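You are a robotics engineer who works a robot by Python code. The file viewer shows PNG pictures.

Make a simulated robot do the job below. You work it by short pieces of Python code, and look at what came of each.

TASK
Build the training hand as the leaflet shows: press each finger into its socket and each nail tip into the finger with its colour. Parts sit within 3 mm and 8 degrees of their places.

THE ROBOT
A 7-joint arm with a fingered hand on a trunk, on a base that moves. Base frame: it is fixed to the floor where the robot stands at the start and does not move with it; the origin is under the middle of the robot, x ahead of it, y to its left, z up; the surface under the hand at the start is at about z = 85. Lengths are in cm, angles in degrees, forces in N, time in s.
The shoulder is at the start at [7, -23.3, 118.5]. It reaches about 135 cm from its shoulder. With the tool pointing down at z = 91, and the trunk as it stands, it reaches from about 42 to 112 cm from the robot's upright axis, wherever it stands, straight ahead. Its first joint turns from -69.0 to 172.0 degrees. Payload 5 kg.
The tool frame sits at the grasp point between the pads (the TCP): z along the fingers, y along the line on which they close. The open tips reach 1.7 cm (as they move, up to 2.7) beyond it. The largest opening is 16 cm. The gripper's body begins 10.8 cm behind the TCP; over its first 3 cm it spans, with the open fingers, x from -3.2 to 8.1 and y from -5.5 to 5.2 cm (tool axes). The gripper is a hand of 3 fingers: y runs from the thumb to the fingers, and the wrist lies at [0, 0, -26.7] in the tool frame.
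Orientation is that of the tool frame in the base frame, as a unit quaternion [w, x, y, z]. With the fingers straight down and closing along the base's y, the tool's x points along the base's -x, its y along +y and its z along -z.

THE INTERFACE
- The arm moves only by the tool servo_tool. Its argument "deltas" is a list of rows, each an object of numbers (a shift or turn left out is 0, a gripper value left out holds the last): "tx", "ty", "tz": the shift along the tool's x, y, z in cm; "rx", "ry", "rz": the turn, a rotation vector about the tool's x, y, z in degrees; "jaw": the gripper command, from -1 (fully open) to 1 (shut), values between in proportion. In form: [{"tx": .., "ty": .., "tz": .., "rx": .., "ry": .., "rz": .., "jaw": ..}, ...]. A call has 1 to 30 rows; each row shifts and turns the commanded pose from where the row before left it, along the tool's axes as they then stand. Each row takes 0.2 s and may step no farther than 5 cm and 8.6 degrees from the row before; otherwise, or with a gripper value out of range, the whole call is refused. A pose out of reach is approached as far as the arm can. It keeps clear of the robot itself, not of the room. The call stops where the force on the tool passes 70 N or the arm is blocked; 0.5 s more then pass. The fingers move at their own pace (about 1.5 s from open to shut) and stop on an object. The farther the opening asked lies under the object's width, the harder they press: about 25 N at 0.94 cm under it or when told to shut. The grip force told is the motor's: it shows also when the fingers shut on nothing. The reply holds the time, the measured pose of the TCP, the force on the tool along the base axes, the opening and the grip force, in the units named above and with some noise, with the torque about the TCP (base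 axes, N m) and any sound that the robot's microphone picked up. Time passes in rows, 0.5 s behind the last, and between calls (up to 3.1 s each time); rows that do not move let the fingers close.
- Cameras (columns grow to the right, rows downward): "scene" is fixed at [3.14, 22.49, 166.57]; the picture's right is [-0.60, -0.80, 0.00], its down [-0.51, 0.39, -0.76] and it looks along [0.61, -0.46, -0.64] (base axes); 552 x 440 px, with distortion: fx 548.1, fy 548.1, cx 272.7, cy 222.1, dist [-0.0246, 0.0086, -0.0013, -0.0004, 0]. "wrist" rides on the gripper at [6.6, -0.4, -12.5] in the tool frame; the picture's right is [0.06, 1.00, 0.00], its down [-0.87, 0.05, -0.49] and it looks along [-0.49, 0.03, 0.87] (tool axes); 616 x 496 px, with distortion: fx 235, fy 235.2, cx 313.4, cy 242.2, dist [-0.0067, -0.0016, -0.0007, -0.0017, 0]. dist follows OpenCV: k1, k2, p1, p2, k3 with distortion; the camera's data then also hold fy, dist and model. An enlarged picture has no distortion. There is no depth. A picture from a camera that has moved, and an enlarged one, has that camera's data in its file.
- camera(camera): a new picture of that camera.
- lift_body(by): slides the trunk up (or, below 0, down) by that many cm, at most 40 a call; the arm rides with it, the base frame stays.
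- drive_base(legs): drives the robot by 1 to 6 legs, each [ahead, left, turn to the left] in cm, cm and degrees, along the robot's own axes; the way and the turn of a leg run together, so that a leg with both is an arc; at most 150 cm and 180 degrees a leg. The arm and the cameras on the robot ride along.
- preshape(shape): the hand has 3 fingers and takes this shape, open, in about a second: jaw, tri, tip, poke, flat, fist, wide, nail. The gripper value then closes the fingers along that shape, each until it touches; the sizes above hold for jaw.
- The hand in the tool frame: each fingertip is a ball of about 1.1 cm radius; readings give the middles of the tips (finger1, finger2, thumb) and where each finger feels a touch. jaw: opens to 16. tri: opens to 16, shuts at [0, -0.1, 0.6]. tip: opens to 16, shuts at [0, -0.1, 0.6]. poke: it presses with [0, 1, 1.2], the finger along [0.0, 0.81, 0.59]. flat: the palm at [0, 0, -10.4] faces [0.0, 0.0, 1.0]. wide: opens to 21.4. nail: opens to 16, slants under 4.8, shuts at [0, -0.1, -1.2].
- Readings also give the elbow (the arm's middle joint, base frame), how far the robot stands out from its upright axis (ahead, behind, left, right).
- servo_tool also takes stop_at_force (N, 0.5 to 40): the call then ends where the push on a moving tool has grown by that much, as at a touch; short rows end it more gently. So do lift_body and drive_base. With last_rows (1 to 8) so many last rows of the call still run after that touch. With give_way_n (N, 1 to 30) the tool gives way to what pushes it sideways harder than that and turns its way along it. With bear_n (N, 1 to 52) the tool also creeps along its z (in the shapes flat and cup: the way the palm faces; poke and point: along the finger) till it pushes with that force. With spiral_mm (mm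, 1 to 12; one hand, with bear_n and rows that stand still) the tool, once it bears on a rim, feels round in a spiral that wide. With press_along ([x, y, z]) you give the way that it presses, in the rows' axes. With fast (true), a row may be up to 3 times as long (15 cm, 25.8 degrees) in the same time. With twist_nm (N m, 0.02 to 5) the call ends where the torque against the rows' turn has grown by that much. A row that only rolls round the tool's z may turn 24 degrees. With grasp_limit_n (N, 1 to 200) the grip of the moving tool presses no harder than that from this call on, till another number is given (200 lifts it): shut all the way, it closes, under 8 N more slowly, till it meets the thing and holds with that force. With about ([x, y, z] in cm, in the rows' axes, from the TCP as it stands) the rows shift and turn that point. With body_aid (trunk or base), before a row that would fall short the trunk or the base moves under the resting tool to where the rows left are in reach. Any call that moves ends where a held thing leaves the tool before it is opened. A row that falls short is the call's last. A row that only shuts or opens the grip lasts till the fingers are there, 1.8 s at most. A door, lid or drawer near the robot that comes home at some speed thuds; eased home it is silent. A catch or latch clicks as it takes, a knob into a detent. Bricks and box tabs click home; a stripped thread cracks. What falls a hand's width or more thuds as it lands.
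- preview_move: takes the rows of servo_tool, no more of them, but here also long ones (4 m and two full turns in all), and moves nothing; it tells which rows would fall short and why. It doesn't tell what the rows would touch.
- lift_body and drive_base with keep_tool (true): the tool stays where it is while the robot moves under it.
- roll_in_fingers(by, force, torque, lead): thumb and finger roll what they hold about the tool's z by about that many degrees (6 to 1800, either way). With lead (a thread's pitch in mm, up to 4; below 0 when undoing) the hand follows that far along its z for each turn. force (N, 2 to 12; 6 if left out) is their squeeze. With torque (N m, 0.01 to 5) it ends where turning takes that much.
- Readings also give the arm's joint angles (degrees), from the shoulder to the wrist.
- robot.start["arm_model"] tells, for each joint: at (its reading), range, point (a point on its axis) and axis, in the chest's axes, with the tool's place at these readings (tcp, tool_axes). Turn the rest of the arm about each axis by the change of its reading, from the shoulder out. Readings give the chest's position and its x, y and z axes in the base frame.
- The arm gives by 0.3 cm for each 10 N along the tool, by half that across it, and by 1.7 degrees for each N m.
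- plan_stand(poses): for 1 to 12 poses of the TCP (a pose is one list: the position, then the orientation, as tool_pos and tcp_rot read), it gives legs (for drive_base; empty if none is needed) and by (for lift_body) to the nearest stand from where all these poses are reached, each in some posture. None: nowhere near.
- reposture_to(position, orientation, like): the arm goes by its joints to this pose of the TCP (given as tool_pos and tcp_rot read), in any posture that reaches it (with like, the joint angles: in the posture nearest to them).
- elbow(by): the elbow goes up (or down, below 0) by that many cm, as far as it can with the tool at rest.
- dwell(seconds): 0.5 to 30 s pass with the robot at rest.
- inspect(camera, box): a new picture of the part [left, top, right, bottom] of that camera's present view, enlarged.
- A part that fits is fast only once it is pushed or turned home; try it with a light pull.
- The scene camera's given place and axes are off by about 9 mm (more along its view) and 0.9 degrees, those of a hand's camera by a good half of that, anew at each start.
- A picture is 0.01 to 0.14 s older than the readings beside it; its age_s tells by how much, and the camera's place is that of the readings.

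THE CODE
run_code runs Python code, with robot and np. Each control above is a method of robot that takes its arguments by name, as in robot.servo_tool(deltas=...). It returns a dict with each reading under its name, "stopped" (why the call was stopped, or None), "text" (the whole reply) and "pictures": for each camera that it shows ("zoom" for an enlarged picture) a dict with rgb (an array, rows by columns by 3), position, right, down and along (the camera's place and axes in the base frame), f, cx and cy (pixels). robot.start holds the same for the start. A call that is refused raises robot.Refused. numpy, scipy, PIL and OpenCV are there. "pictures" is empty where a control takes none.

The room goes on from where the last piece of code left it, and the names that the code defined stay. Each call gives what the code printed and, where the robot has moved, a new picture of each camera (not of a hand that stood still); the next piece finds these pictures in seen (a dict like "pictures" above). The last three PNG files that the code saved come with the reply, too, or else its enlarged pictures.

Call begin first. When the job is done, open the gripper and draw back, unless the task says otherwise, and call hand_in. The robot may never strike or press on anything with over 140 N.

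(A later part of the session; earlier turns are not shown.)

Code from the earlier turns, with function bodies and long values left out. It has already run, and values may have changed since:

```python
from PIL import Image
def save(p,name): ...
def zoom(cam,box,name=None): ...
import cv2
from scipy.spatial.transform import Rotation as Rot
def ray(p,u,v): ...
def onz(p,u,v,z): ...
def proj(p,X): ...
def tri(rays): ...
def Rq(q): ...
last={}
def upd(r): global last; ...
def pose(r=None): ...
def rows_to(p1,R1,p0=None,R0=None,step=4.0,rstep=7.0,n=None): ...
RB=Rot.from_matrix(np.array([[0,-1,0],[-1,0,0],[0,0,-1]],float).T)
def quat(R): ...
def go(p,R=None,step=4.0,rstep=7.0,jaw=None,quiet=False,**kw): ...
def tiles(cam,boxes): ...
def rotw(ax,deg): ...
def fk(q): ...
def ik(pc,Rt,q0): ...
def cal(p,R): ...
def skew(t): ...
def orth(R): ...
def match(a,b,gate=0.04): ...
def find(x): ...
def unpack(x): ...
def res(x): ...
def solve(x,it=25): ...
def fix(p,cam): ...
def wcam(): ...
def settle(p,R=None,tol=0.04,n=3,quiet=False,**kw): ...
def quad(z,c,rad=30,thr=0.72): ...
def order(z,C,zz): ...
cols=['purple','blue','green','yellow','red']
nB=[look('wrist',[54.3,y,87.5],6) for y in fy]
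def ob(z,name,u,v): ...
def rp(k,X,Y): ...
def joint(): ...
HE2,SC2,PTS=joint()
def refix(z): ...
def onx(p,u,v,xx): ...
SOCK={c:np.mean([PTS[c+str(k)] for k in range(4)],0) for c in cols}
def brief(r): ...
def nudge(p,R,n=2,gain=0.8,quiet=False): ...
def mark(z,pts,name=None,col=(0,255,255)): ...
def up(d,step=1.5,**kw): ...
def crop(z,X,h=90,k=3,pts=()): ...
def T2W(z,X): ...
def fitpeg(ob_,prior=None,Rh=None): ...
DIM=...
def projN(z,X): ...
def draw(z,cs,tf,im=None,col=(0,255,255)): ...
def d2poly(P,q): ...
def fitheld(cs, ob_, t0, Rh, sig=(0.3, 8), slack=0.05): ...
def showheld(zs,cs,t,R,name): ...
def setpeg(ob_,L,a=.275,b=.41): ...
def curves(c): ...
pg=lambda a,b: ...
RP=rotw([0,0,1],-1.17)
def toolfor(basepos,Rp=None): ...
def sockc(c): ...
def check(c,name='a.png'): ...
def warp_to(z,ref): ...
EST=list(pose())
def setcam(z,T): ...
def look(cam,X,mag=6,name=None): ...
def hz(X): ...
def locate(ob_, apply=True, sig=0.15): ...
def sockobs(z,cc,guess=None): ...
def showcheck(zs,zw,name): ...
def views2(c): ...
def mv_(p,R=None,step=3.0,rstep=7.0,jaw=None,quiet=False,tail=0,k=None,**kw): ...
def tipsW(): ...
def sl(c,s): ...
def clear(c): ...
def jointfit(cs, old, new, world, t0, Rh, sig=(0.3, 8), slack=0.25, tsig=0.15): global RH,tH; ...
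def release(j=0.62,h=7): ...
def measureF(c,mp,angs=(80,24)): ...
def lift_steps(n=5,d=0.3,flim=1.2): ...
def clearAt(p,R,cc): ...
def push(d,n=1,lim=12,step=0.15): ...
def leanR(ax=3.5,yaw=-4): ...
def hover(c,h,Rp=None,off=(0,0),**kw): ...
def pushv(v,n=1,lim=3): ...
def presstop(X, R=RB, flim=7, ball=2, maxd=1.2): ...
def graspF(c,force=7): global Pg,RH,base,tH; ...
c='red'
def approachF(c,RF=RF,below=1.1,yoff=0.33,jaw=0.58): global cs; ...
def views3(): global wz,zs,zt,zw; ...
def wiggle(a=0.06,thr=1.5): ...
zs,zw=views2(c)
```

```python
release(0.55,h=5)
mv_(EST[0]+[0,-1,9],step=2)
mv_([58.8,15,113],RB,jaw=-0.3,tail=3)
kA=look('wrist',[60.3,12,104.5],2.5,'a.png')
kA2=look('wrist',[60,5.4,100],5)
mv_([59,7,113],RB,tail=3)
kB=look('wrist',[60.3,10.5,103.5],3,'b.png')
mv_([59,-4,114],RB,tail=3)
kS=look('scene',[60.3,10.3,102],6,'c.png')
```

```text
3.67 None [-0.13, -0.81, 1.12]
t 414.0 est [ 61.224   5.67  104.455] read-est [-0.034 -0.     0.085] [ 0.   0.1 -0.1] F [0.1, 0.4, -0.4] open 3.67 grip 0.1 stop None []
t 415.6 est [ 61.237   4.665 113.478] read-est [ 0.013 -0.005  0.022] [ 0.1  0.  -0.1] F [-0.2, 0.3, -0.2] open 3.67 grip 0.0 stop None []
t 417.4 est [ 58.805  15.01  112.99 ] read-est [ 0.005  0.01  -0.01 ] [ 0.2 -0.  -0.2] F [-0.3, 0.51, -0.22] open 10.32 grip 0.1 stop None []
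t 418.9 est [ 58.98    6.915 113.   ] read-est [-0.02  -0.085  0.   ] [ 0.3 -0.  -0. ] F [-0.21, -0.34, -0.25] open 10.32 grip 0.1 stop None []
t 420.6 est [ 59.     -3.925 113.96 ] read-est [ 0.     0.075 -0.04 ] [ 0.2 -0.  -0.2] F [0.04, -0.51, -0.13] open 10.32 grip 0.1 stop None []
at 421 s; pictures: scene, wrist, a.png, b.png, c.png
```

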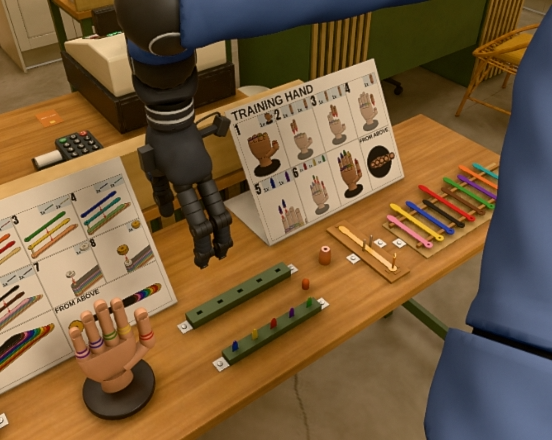

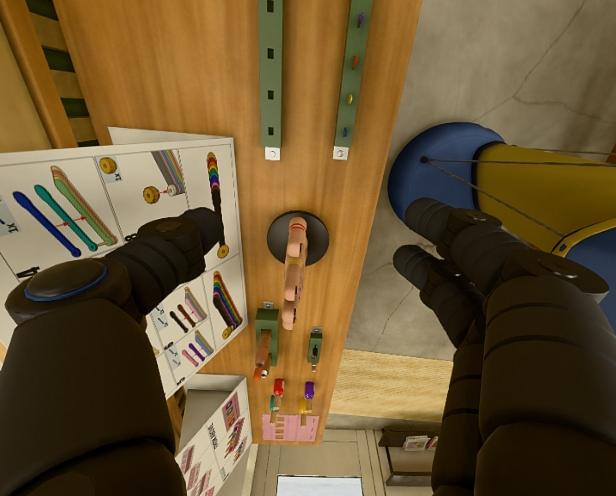

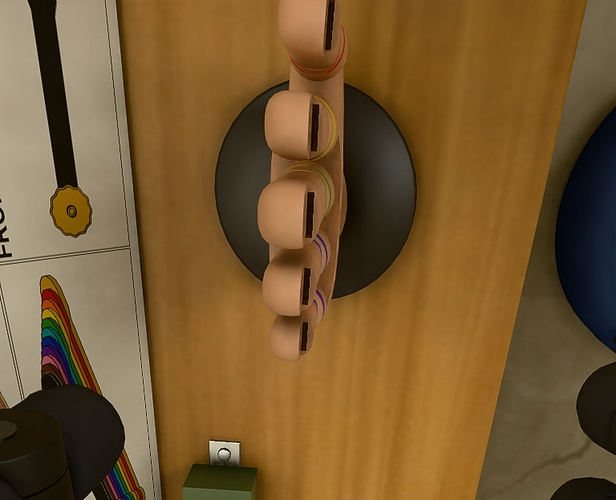

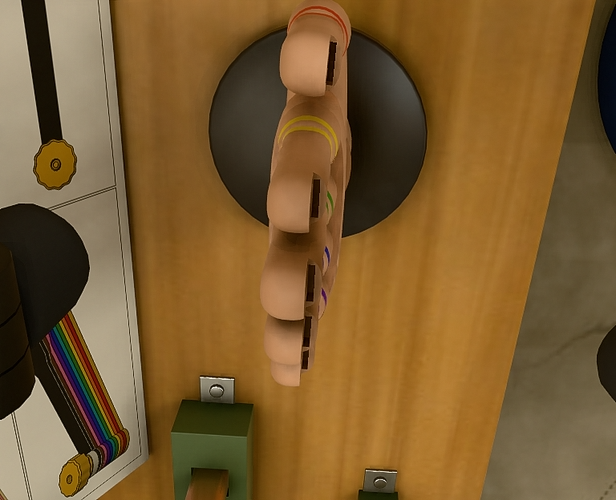

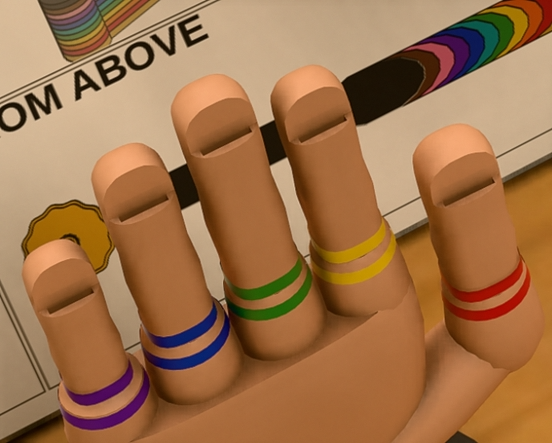

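```python
SL={c:SOCK[c]+RP.apply([DIM[c]['xs'],0,DIM[c]['hs']]) for c in cols}
mv_([59.7,16.5,110.5],RB,tail=3)
kC={c:look('wrist',SL[c],6) for c in cols[:4]}
Image.fromarray(np.hstack([crop(kC[c],SL[c],110,2)['rgb'] for c in cols[:4]])).save('a.png')
mv_([57,-3,112],RB)
NY={'blue':-7.46,'yellow':-11.64,'red':-15.82,'purple':-20.0,'green':-24.18}
NAIL={c:np.array([54.10+(NY[c]+26.3)*0.367/20.93,NY[c],87.05]) for c in cols}
mv_([54,-10,94],RB,tail=3)
nC={c:look('wrist',NAIL[c]+[0,0,1.3],6) for c in ['blue','yellow','red']}
Image.fromarray(np.hstack([z['rgb'] for z in nC.values()])).save('b.png');print(last['joint angles'])
ims=[]
for k,c_ in enumerate(['blue','yellow','red','purple','green']):
    z=refix(nB[4-k]);yy,zz=np.meshgrid(np.arange(1,-1,-0.005),np.arange(3,-0.3,-0.005))
    P=projN(z,NAIL[c_]+np.c_[np.full(yy.size,-0.1),yy.ravel(),zz.ravel()]).astype(np.float32)
    ims.append(cv2.remap(z['rgb'],P[:,0].reshape(yy.shape),P[:,1].reshape(yy.shape),cv2.INTER_CUBIC))
Image.fromarray(np.hstack(ims)).save('c.png')
```

```text
t 422.8 est [ 59.615  16.51  110.45 ] read-est [-0.085  0.01  -0.05 ] [ 0. -0. -0.] F [0.05, 0.68, 0.21] open 10.32 grip 0.0 stop None []
t 424.7 est [ 57.1    -3.035 112.055] read-est [ 0.1   -0.035  0.055] [ 0.4 -0.1  0.1] F [-0.5, -0.6, -0.7] open 10.32 grip 0.1 stop None []
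t 427.0 est [ 54.05  -10.05   94.015] read-est [ 0.05  -0.05   0.015] [ 0.  -0.  -0.1] F [0.43, -0.09, -0.46] open 10.37 grip 0.1 stop None []
[-0.6, 117.3, -2.7, 134.4, -68.1, 16.7, -17.6]
at 427 s; pictures: scene, wrist, a.png, b.png, c.png
```

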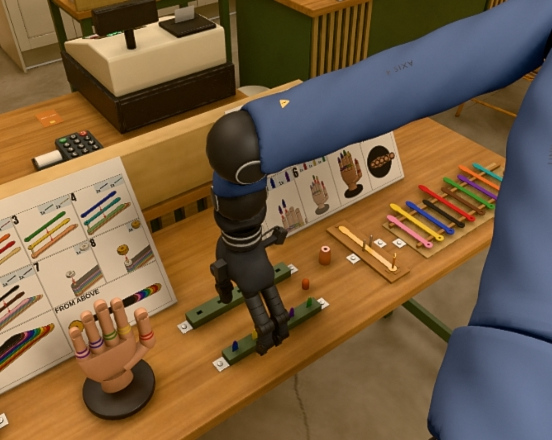

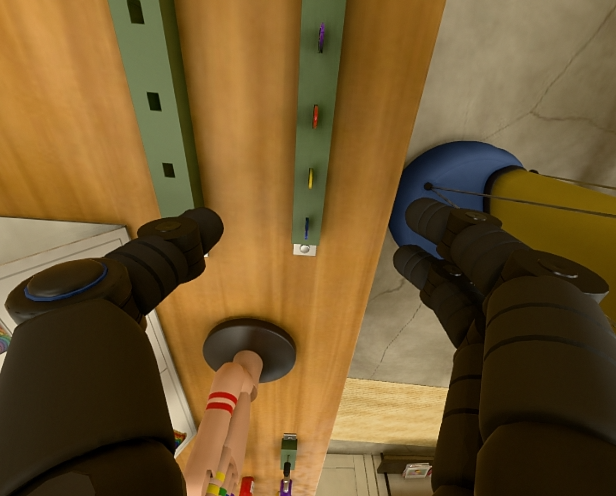

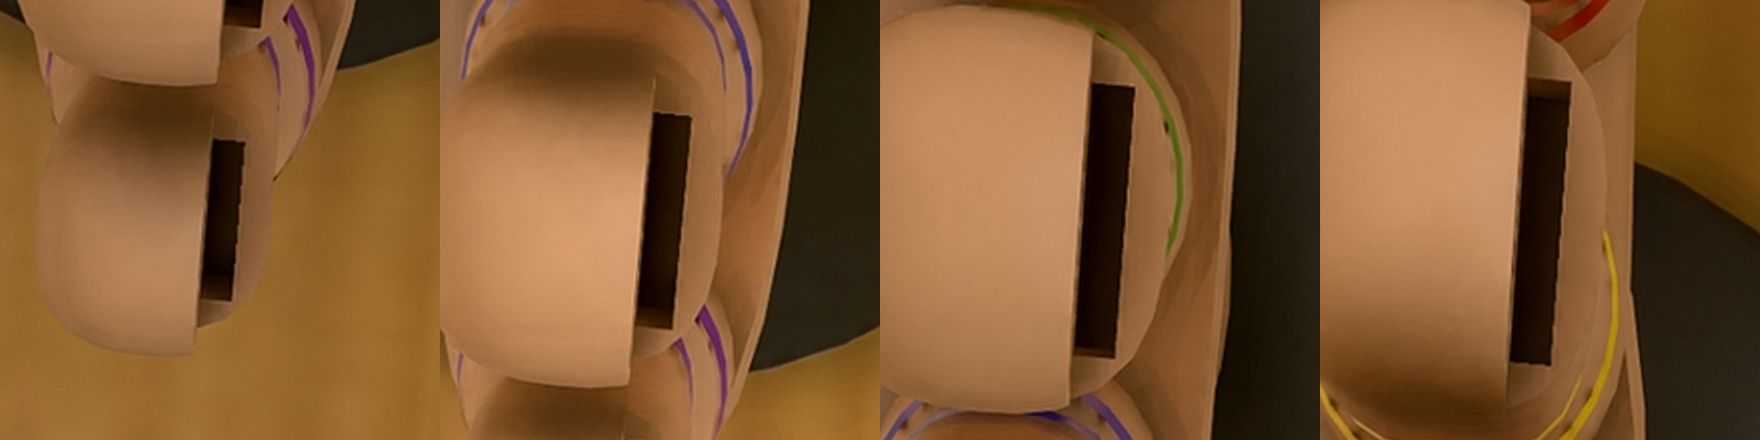

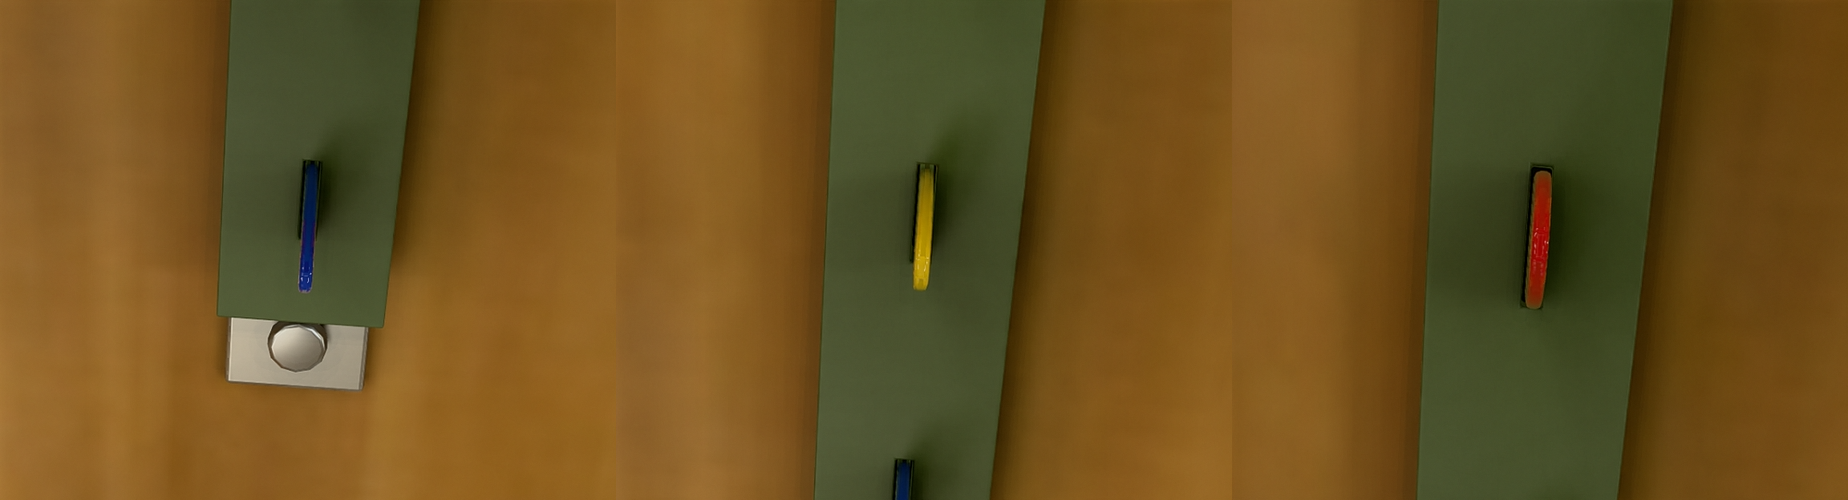

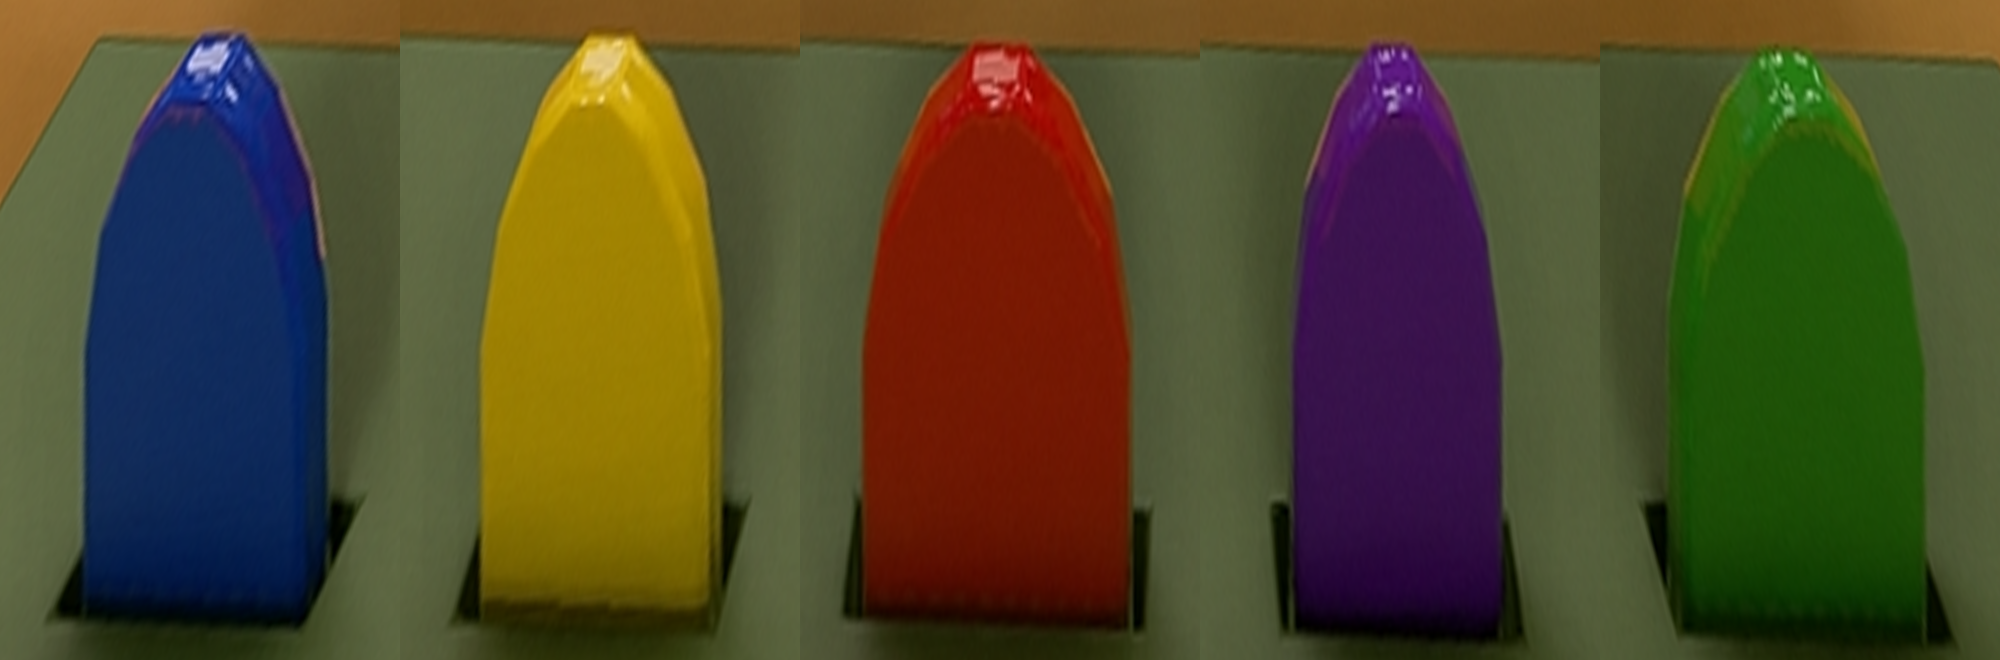

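```python
def nailR(opt,tilt=0,ang=42,el=3.0):
    s=1 if opt==1 else -1
    a=np.radians(ang);n=np.array([s*np.sin(a),np.cos(a),np.tan(np.radians(el))]);n/=np.linalg.norm(n)
    ex=-n;ez=-(np.array([0,0,1.])-n[2]*n);ez/=np.linalg.norm(ez);ey=np.cross(ez,ex)
    Rt=Rot.from_matrix(np.array([ex,ey,ez]).T)      # nail axes in the tool frame
    return RP*rotw([1,0,0],s*tilt)*Rt.inv(), np.array([s*0.75,-0.05,0.47])
NTOP=2.5
c='blue';RN,PIN=nailR(1)
print(np.degrees((RN*RB.inv()).as_rotvec()))
gN=NAIL[c]+[0,0,NTOP-0.6]-RN.apply(PIN)
mv_(gN+[0,0,4],RN,jaw=0.82,tail=4);print(last['fingertips'],last['joint angles'])
NW={'blue':1.11,'yellow':1.14,'red':1.33,'purple':1.03,'green':1.21}
def ncurves(c,L=None):
    L=NL if L is None else L
    w=NW[c]/2;prof=[(1,-L),(1,-1.35),(0.87,-0.7),(0.6,-0.27),(0.22,0)]
    o=np.array([(a*w,b) for a,b in prof]+[(-a*w,b) for a,b in prof[::-1]]+[(w,-L)])
    return dict(f=np.c_[np.full(len(o),-0.105),o],b=np.c_[np.full(len(o),0.105),o])   # origin at the tip
NL=2.5
def shownail(zs_,c,tf,name):
    ims=[draw(z,ncurves(c),lambda C:tf(z,C)) for z in zs_];h=600
    Image.fromarray(np.hstack([cv2.resize(i,(int(i.shape[1]*h/i.shape[0]),h),interpolation=cv2.INTER_AREA) for i in ims])).save(name)
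z1=look('wrist',NAIL[c]+[0,0,2.5],6);z2=look('scene',NAIL[c]+[0,0,3],6)
shownail([z1,z2],c,lambda z,C:NAIL[c]+[0,0,NTOP]+RP.apply(C),'a.png')
```

```text
[ -1.072   2.879 -43.16 ]
t 429.4 est [55.025 -6.83  93.418] read-est [0.095 0.05  0.022] [-0.1 -0.   0.2] F [-0.03, -0.1, 0.14] open 1.33 grip 0.0 stop None []
[[1.47, 1.77, 0.64], [-1.58, 1.69, 0.7], [-0.06, -1.91, 0.51]] [-10.8, 118.9, 6.1, 132.1, -67.1, 19.3, 27.9]
at 429 s; pictures: scene, wrist, a.png
```

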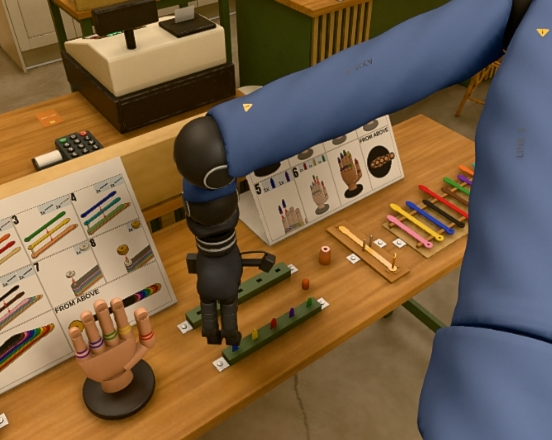

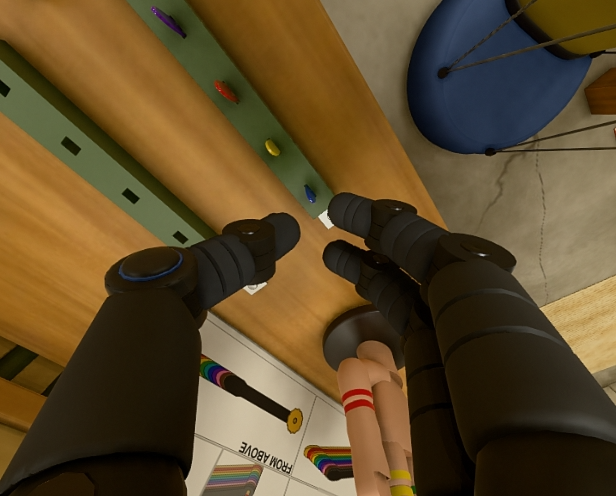

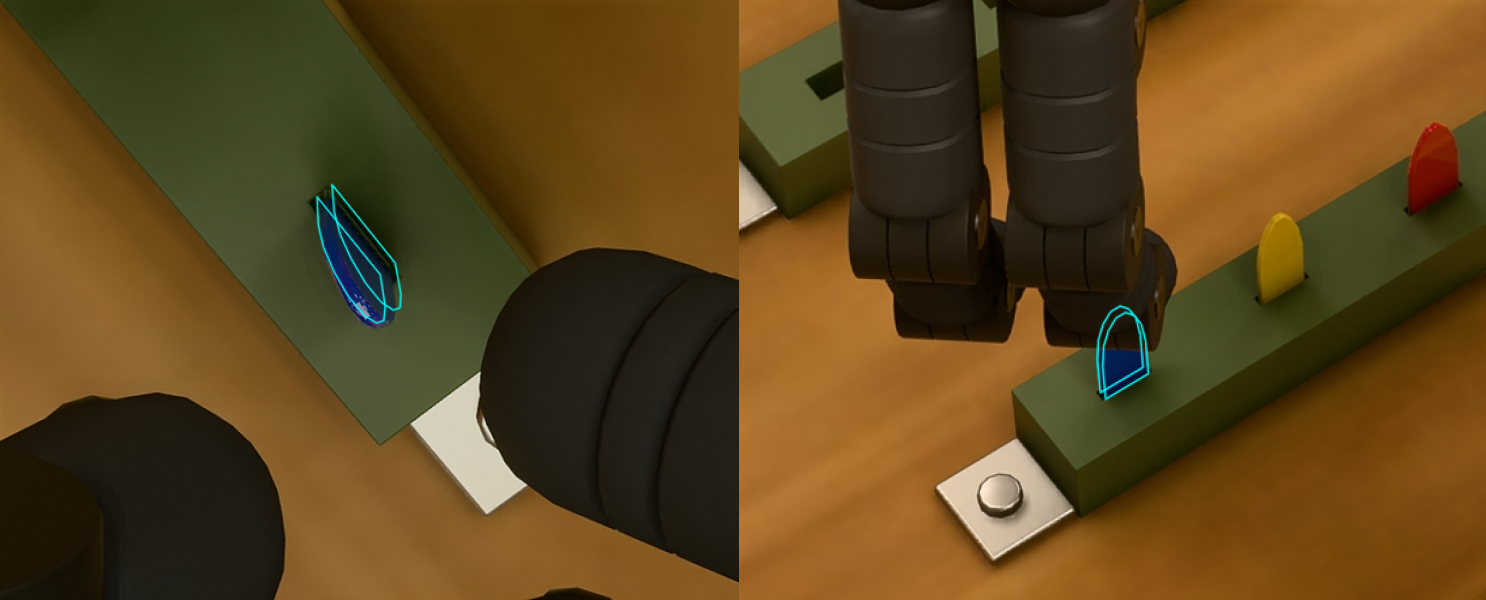

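```python
locate([(z1,'w',PTS['Nf+'],(380/1.2,445/1.2)),(z1,'w',NAIL[c]+RP.apply([0,0,NTOP]),(368/1.2,316/1.2)),(z1,'w',NAIL[c]+RP.apply([0.16,-0.63,0]),(309/1.2,203/1.2))])
mv_(gN+[0,0,1.8],RN,step=1,tail=1)
mv_(gN,RN,step=0.4,tail=3,stop_at_force=2);print(last['fingertips'],last.get('touch'))
z1=look('wrist',NAIL[c]+[0,0,2.0],6);z2=look('scene',NAIL[c]+[0,0,2],6)
shownail([z1,z2],c,lambda z,C:NAIL[c]+[0,0,NTOP]+RP.apply(C),'a.png')
```

```text
tool correction [-0.062 -0.09  -0.011  0.065  0.002  0.047] rms mm 0.33
t 430.7 est [54.925 -6.847 91.188] read-est [-0.015  0.077 -0.018] [-0.1 -0.   0.2] F [-1.0, -0.5, 0.0] open 1.31 grip 0.0 stop None []
t 432.4 est [54.931 -6.879 89.395] read-est [ 0.009 -0.021 -0.005] [-0.1 -0.   0.2] F [0.0, -0.07, 0.04] open 1.31 grip 0.1 stop None []
[[1.47, 1.77, 0.64], [-1.58, 1.69, 0.7], [-0.06, -1.91, 0.51]] None
at 432 s; pictures: scene, wrist, a.png
```

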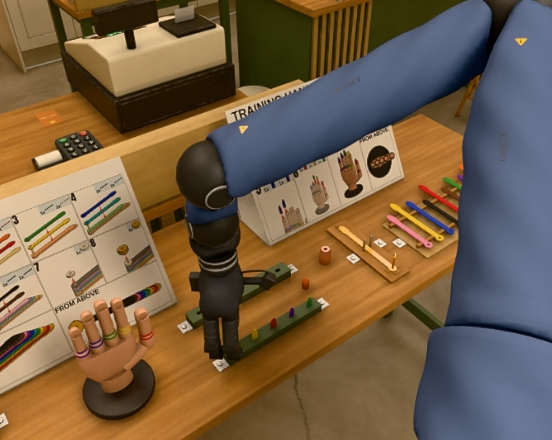

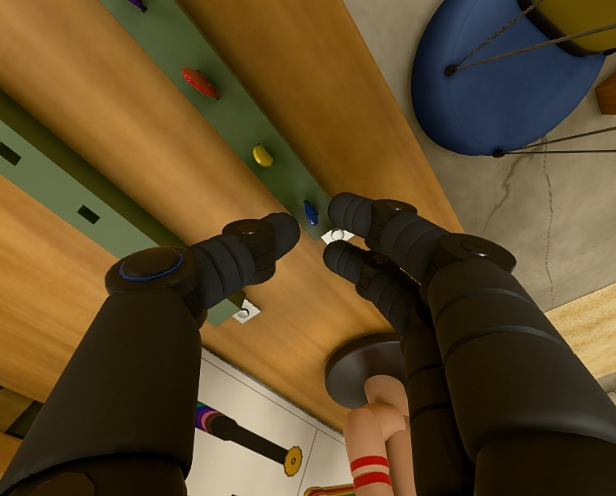

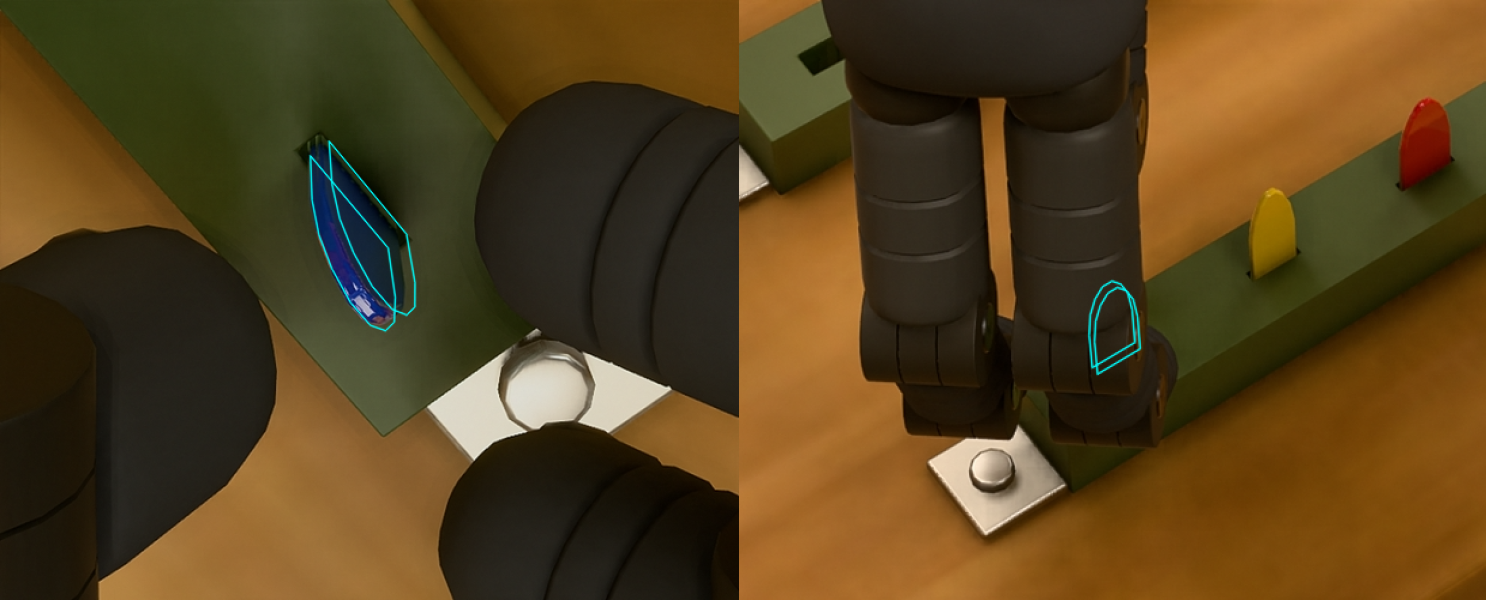

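```python
d=EST[1].apply([0.04,-0.1,0]);mv_(EST[0]+d,tail=1);EST[0]=EST[0]-d
r=upd(robot.servo_tool(deltas=[{'jaw':0.92},{'tx':0},{'tx':0}],grasp_limit_n=5));print(r['opening'],r['finger_force'],r['fingertips'],r.get('touch'),r['mean force'])
za=look('wrist',NAIL[c]+[0,0,2.0],6)
r=upd(robot.servo_tool(deltas=[{'jaw':1.0}]+[{'tx':0}]*6,grasp_limit_n=5));print(r['opening'],r['finger_force'],r['fingertips'],r.get('touch'),r['mean force'])
zb=look('wrist',NAIL[c]+[0,0,2.0],6)
Image.fromarray(np.hstack([za['rgb'],zb['rgb']])).save('a.png')
```

```text
t 433.1 est [54.977 -6.977 89.393] read-est [-0.037 -0.003 -0.043] [-0.1 -0.   0.1] F [-0.9, -0.1, -0.1] open 1.31 grip 0.0 stop None []
0.55 0.1 [[1.47, 1.37, 0.7], [-1.43, 1.39, 0.63], [0.05, -1.43, 0.52]] None [0.08, -0.01, 0.09]
0.03 5.3 [[1.51, 0.66, 0.53], [-1.55, 0.63, 0.51], [0.03, -0.84, 0.41]] [[0.88, 0.13, 0.48], None, [0.21, -0.04, 0.5]] [-0.21, 0.24, 0.06]
at 436 s; pictures: scene, wrist, a.png
```

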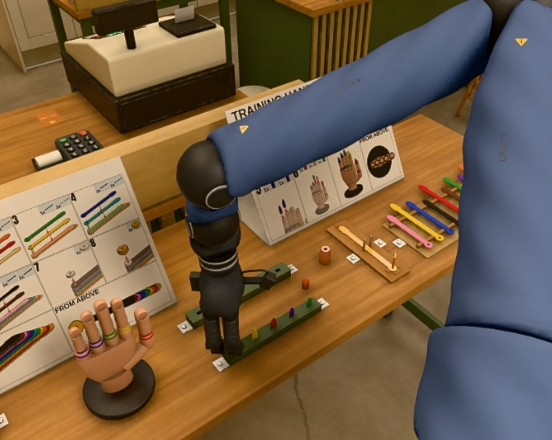

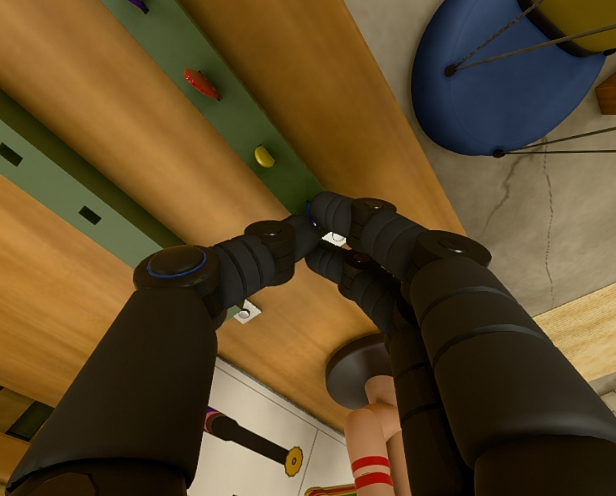

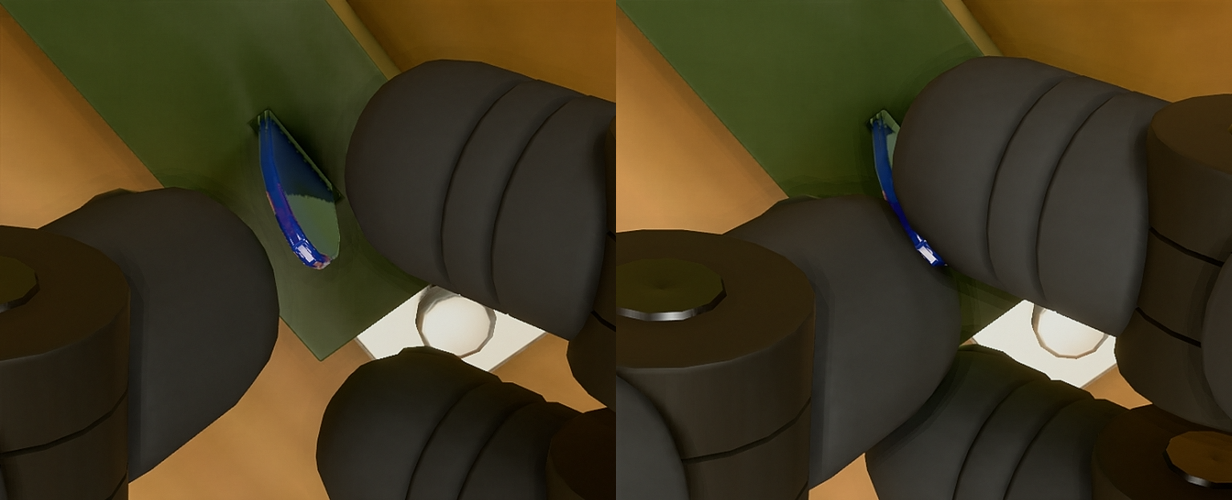

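```python
PgN=tuple(EST)
def lift_n(n=5,d=0.3,flim=1.5):
    for i in range(n):
        r=mv_(EST[0]+[0,0,d],tail=2,quiet=True);F=np.array(r.get('mean force',r['ft_force']))
        print(EST[0][2].round(2),F,r['opening'],r['finger_force'],r.get('touch'),r['stopped'])
        if r['stopped'] or F[2]<-flim or not r.get('touch'): return False
    return True
lift_n(2,0.25)
zc=look('wrist',hz(PIN+[0,0,-0.1]),6)
Image.fromarray(np.hstack([zb['rgb'],zc['rgb']])).save('a.png')
```

```text
89.65 [-0.1   0.07  0.13] 0.03 5.2 [[0.94, 0.1, 0.58], None, [0.23, -0.06, 0.45]] None
89.9 [-0.11 -0.06  0.26] 0.03 4.8 [[0.86, 0.05, 0.52], None, [0.26, 0.01, 0.47]] None
at 438 s; pictures: scene, wrist, a.png
```

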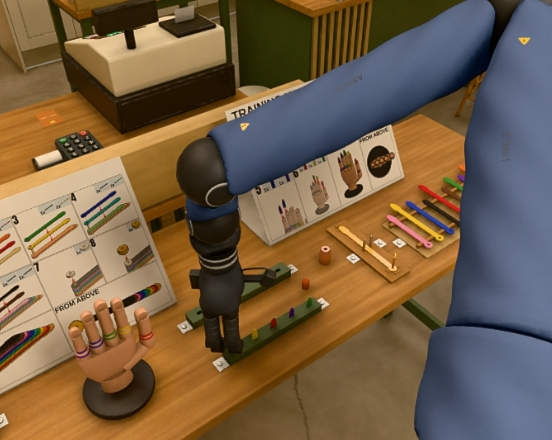

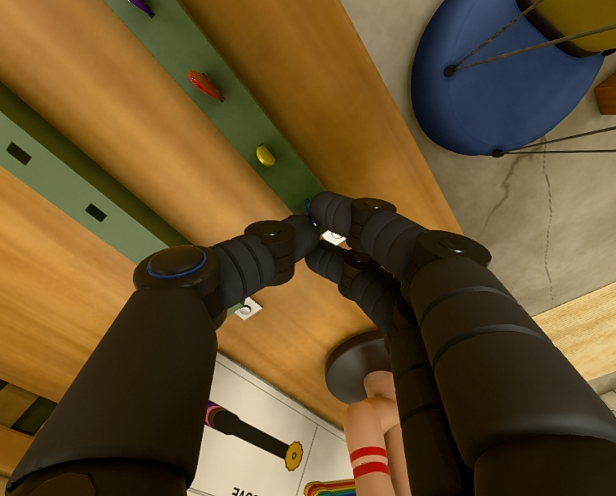

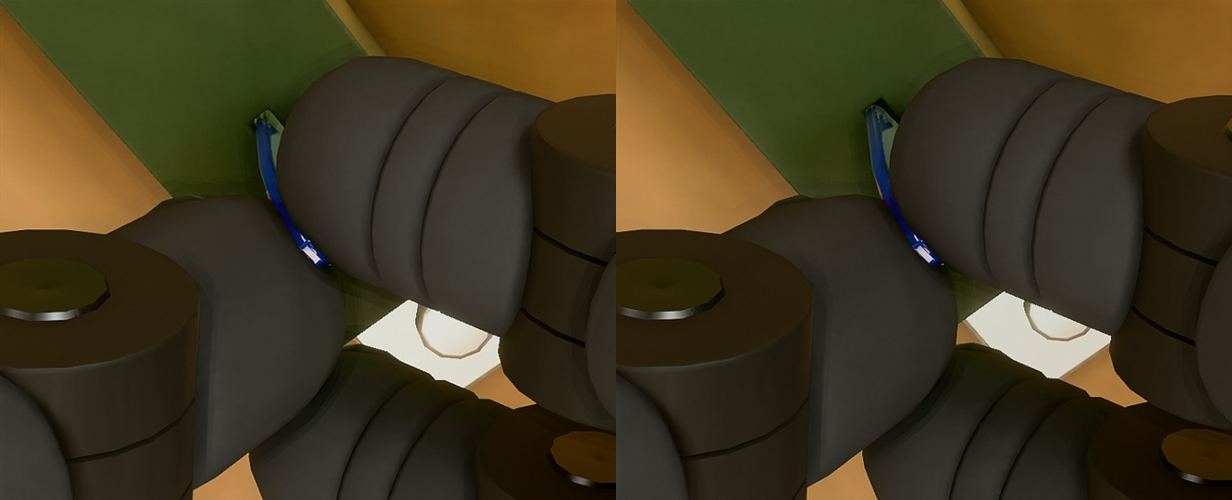

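```python
lift_n(3,0.25)
zd=look('wrist',hz(PIN+[0,0,-0.1]),6)
upd(robot.dwell(seconds=3));print(last['touch'],last['fingertips'],last['finger_force'])
ze=look('wrist',hz(PIN+[0,0,-0.1]),6)
Image.fromarray(np.hstack([zc['rgb'],zd['rgb'],ze['rgb']])).save('a.png')
```

```text
90.15 [ 0.08 -0.28 -0.41] 0.03 4.8 [[0.84, 0.09, 0.47], None, [0.3, -0.13, 0.47]] None
90.4 [-0.15  0.36  0.17] 0.03 5.4 [[0.98, 0.14, 0.51], None, [0.31, -0.08, 0.5]] None
90.65 [ 0.   -0.02 -0.78] 0.03 5.3 [[0.94, 0.08, 0.47], None, [0.26, -0.12, 0.54]] None
[[0.87, 0.11, 0.51], None, [0.32, -0.17, 0.49]] [[1.51, 0.66, 0.53], [-1.55, 0.63, 0.51], [0.03, -0.84, 0.41]] 5.4
at 443 s; pictures: scene, wrist, a.png
```

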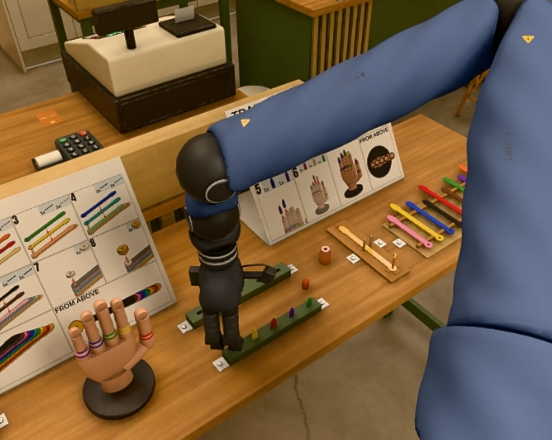

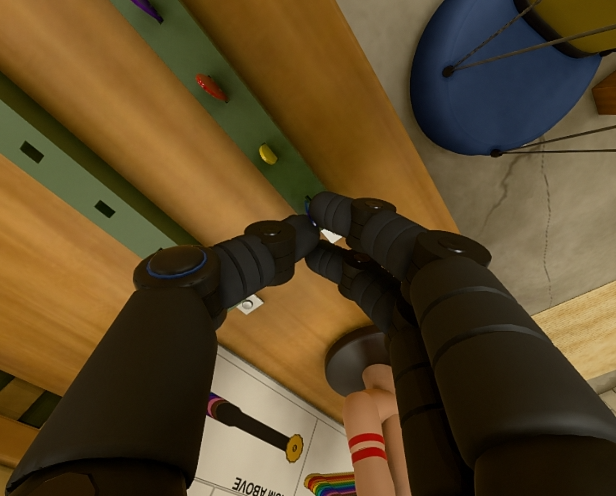

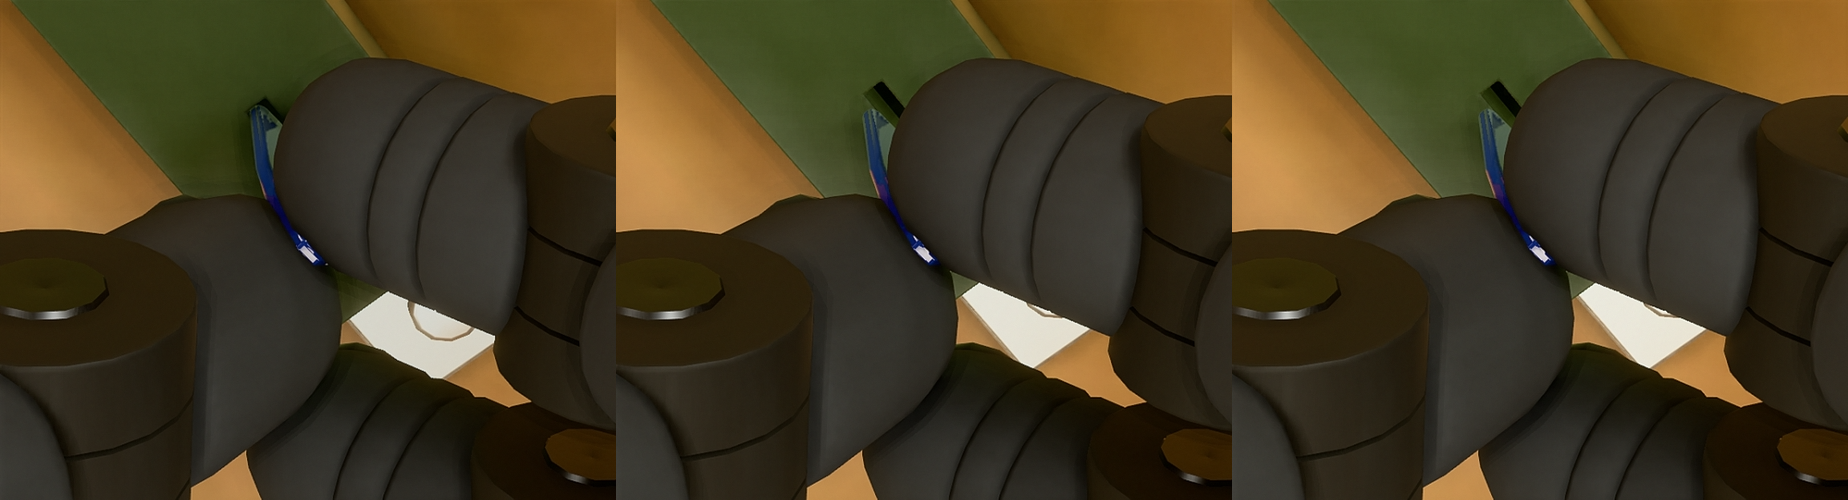

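```python
tN=PgN[1].inv().apply(NAIL[c]+[0,0,NTOP]-PgN[0]);RNh=PgN[1].inv()*RP
mv_(EST[0]+[0,0,4],step=1);mv_([57,-4,104],step=2);
def measureN(mp,angs):
    out=[];R0=EST[1]
    for a in angs:
        R=rotw([0,0,1],a)*RN;mv_(np.array(mp)-R.apply(PIN),R,step=2,rstep=5,tail=3)
        if not last.get('touch'): print('LOST?');break
        z=look('scene',hz(PIN+[0,0,1.3]),6);out.append(crop(z,hz(PIN+[0,0,1.3]),100,3))
    out.append(look('wrist',hz(PIN+[0,0,0.8]),6));out[-1]=crop(out[-1],hz(PIN+[0,0,0.8]),150,2)
    Image.fromarray(np.hstack([z['rgb'] for z in out[:2]])).save('a.png');Image.fromarray(np.hstack([z['rgb'] for z in out[2:]])).save('b.png');print(last.get('touch'))
    return out
M=measureN([58,0,108],(-85,-45,0))
```

```text
t 444.1 est [54.94  -6.841 94.659] read-est [0.02  0.091 0.031] [-0. -0.  0.] F [0.1, 0.3, 0.1] open 0.03 grip 4.6 stop None []
t 446.2 est [ 57.06   -4.035 104.   ] read-est [ 0.06  -0.035  0.   ] [-0. -0.  0.] F [-0.1, 0.0, 0.9] open 0.03 grip 4.7 stop None []
t 450.6 est [ 58.641  -0.439 108.408] read-est [ 0.019  0.009 -0.038] [-0.   0.3  0. ] F [-0.31, -0.59, 0.33] open 0.03 grip 5.2 stop None []
t 453.3 est [ 58.732   0.048 108.443] read-est [-0.032 -0.008 -0.003] [-0.1  0.  -0.2] F [-0.27, -0.14, -0.03] open 0.03 grip 5.2 stop None []
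t 456.0 est [ 58.455   0.52  108.503] read-est [-0.045 -0.06   0.057] [-0.1  0.3 -0.5] F [0.06, 0.04, 0.08] open 0.03 grip 4.8 stop None []
[[0.88, 0.11, 0.57], None, [0.24, -0.12, 0.51]]
at 456 s; pictures: scene, wrist, a.png, b.png
```

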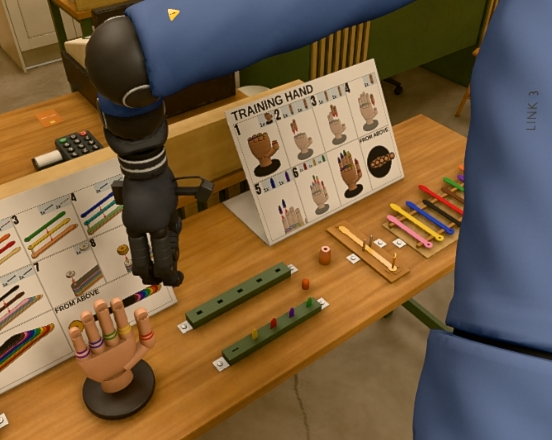

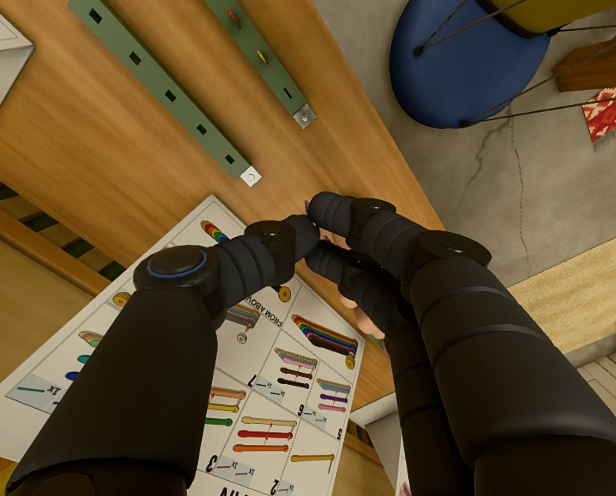

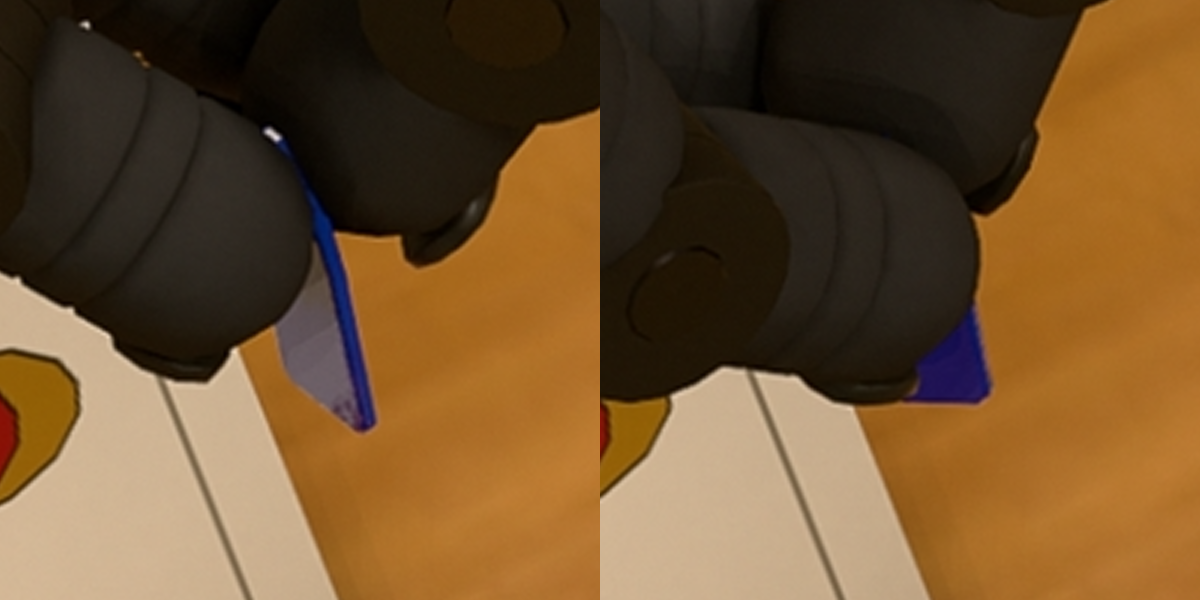

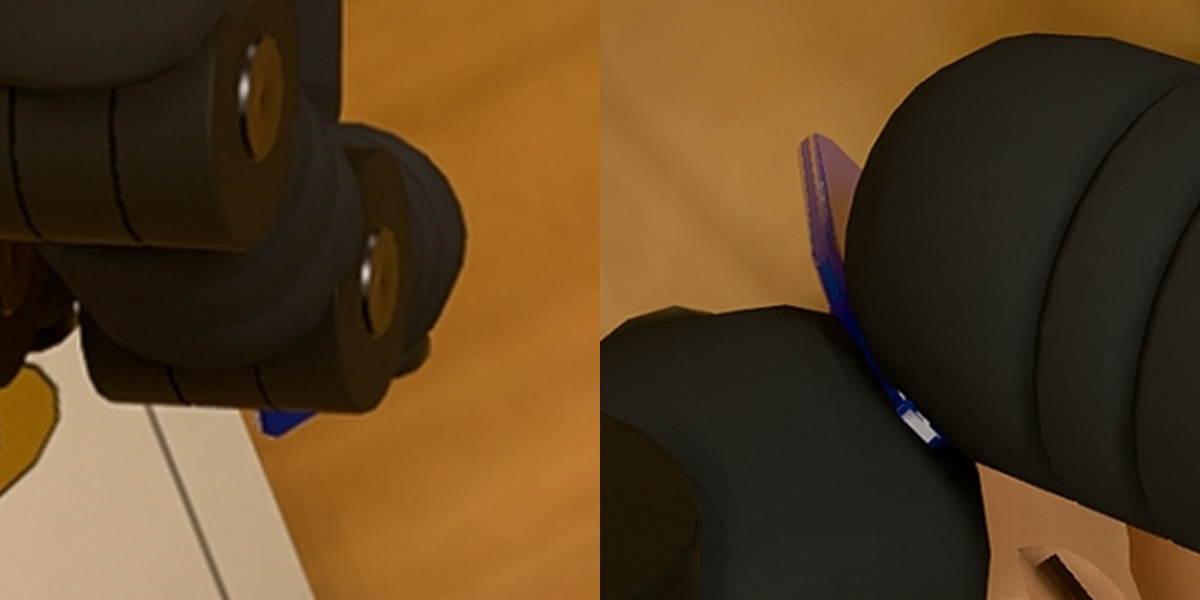

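```python
def nb(sx,sy): return (0.10*sx,sy*(NW[c]/2-0.02),-NL)
def obsM():
    return [(M[0],(0,0,0),[(272,133)]),(M[0],nb(-1,-1),[(360,433)]),(M[0],nb(1,-1),[(377,425)]),(M[0],nb(-1,1),[(287,372)]),
    (M[1],nb(-1,-1),[(383,404)]),(M[1],'f',[(305,401)]),(M[1],nb(1,-1),[(393,390)]),
    (M[2],nb(-1,1),[(268,438)]),(M[2],'f',[(318,411)]),
    (M[3],nb(-1,-1),[(218,133)]),(M[3],nb(1,-1),[(200,148)]),(M[3],(0,0,0),[(320,425)]),(M[3],'b',[(213,258)]),(M[3],'f',[(258,168)])]
for NL in (3.0,3.1,3.2,3.3,3.4,3.5):
    print(NL,end=' ');fitheld(ncurves(c),obsM(),tN,RNh,slack=0.12,sig=(0.15,8))
```

```text
3.0 shift [-0.144  0.075  0.151] rot(piece axes) [-2.5 -1.2  1.4] sd [0.06 0.02 0.12 0.76 0.58 1.46] rms mm 0.24 slack [-0.03  0.02 -0.01 -0.06 -0.02 -0.04 -0.09 -0.05 -0.05]
3.1 shift [-0.113  0.071  0.083] rot(piece axes) [-1.7 -1.5  1.7] sd [0.06 0.02 0.1  0.7  0.55 1.47] rms mm 0.19 slack [-0.02  0.01 -0.01 -0.05 -0.04 -0.03 -0.07 -0.07 -0.04]
3.2 shift [-0.08   0.066  0.025] rot(piece axes) [-0.9 -1.9  1.9] sd [0.05 0.02 0.1  0.58 0.48 1.48] rms mm 0.17 slack [-0.01  0.   -0.   -0.04 -0.06 -0.01 -0.06 -0.09 -0.02]
3.3 shift [-0.042  0.062 -0.029] rot(piece axes) [ 0.1 -2.4  2.1] sd [0.05 0.02 0.1  0.52 0.44 1.48] rms mm 0.18 slack [ 0.    0.   -0.01 -0.03 -0.07 -0.   -0.05 -0.12 -0.01]
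3.4 shift [-0.006  0.058 -0.085] rot(piece axes) [ 1.  -2.8  2.3] sd [0.05 0.02 0.1  0.55 0.46 1.5 ] rms mm 0.2 slack [ 0.01 -0.   -0.01 -0.02 -0.09  0.01 -0.04 -0.15  0.  ]
3.5 shift [ 0.029  0.054 -0.146] rot(piece axes) [ 1.6 -3.2  2.4] sd [0.06 0.02 0.11 0.6  0.5  1.54] rms mm 0.24 slack [ 0.02 -0.   -0.01 -0.02 -0.11  0.02 -0.03 -0.18  0.01]
at 456 s; pictures: none, as the robot has not moved
```

```python
NL=3.25
tN,RNh=fitheld(ncurves(c),obsM(),tN,RNh,slack=0.12,sig=(0.15,8))
kS2={c_:crop(kS,SL[c_],45,4) for c_ in cols}
Image.fromarray(np.hstack([z['rgb'] for z in kS2.values()])).save('a.png')
for c_ in cols: print(c_,projN(kS2[c_],SL[c_]+RP.apply([[0,DIM[c_]['ws'],0],[0,-DIM[c_]['ws'],0]])).round(0).tolist())
kB2={c_:crop(kB,SL[c_],45,4) for c_ in cols}
kA3={c_:crop(kA,SL[c_],45,4) for c_ in cols[:4]};kA3['red']=crop(kA2,SL['red'],90,2)
Image.fromarray(np.vstack([np.hstack([z['rgb'] for z in kB2.values()]),np.hstack([z['rgb'] for z in kA3.values()])])).save('b.png')
```

```text
shift [-0.061  0.064 -0.002] rot(piece axes) [-0.4 -2.1  2. ] sd [0.05 0.02 0.1  0.54 0.45 1.48] rms mm 0.17 slack [-0.    0.   -0.01 -0.04 -0.06 -0.01 -0.05 -0.11 -0.02]
purple [[92.0, 223.0], [267.0, 135.0]]
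blue [[84.0, 227.0], [277.0, 132.0]]
green [[80.0, 229.0], [282.0, 130.0]]
yellow [[88.0, 227.0], [271.0, 137.0]]
red [[79.0, 231.0], [278.0, 128.0]]
at 456 s; pictures: a.png, b.png
```

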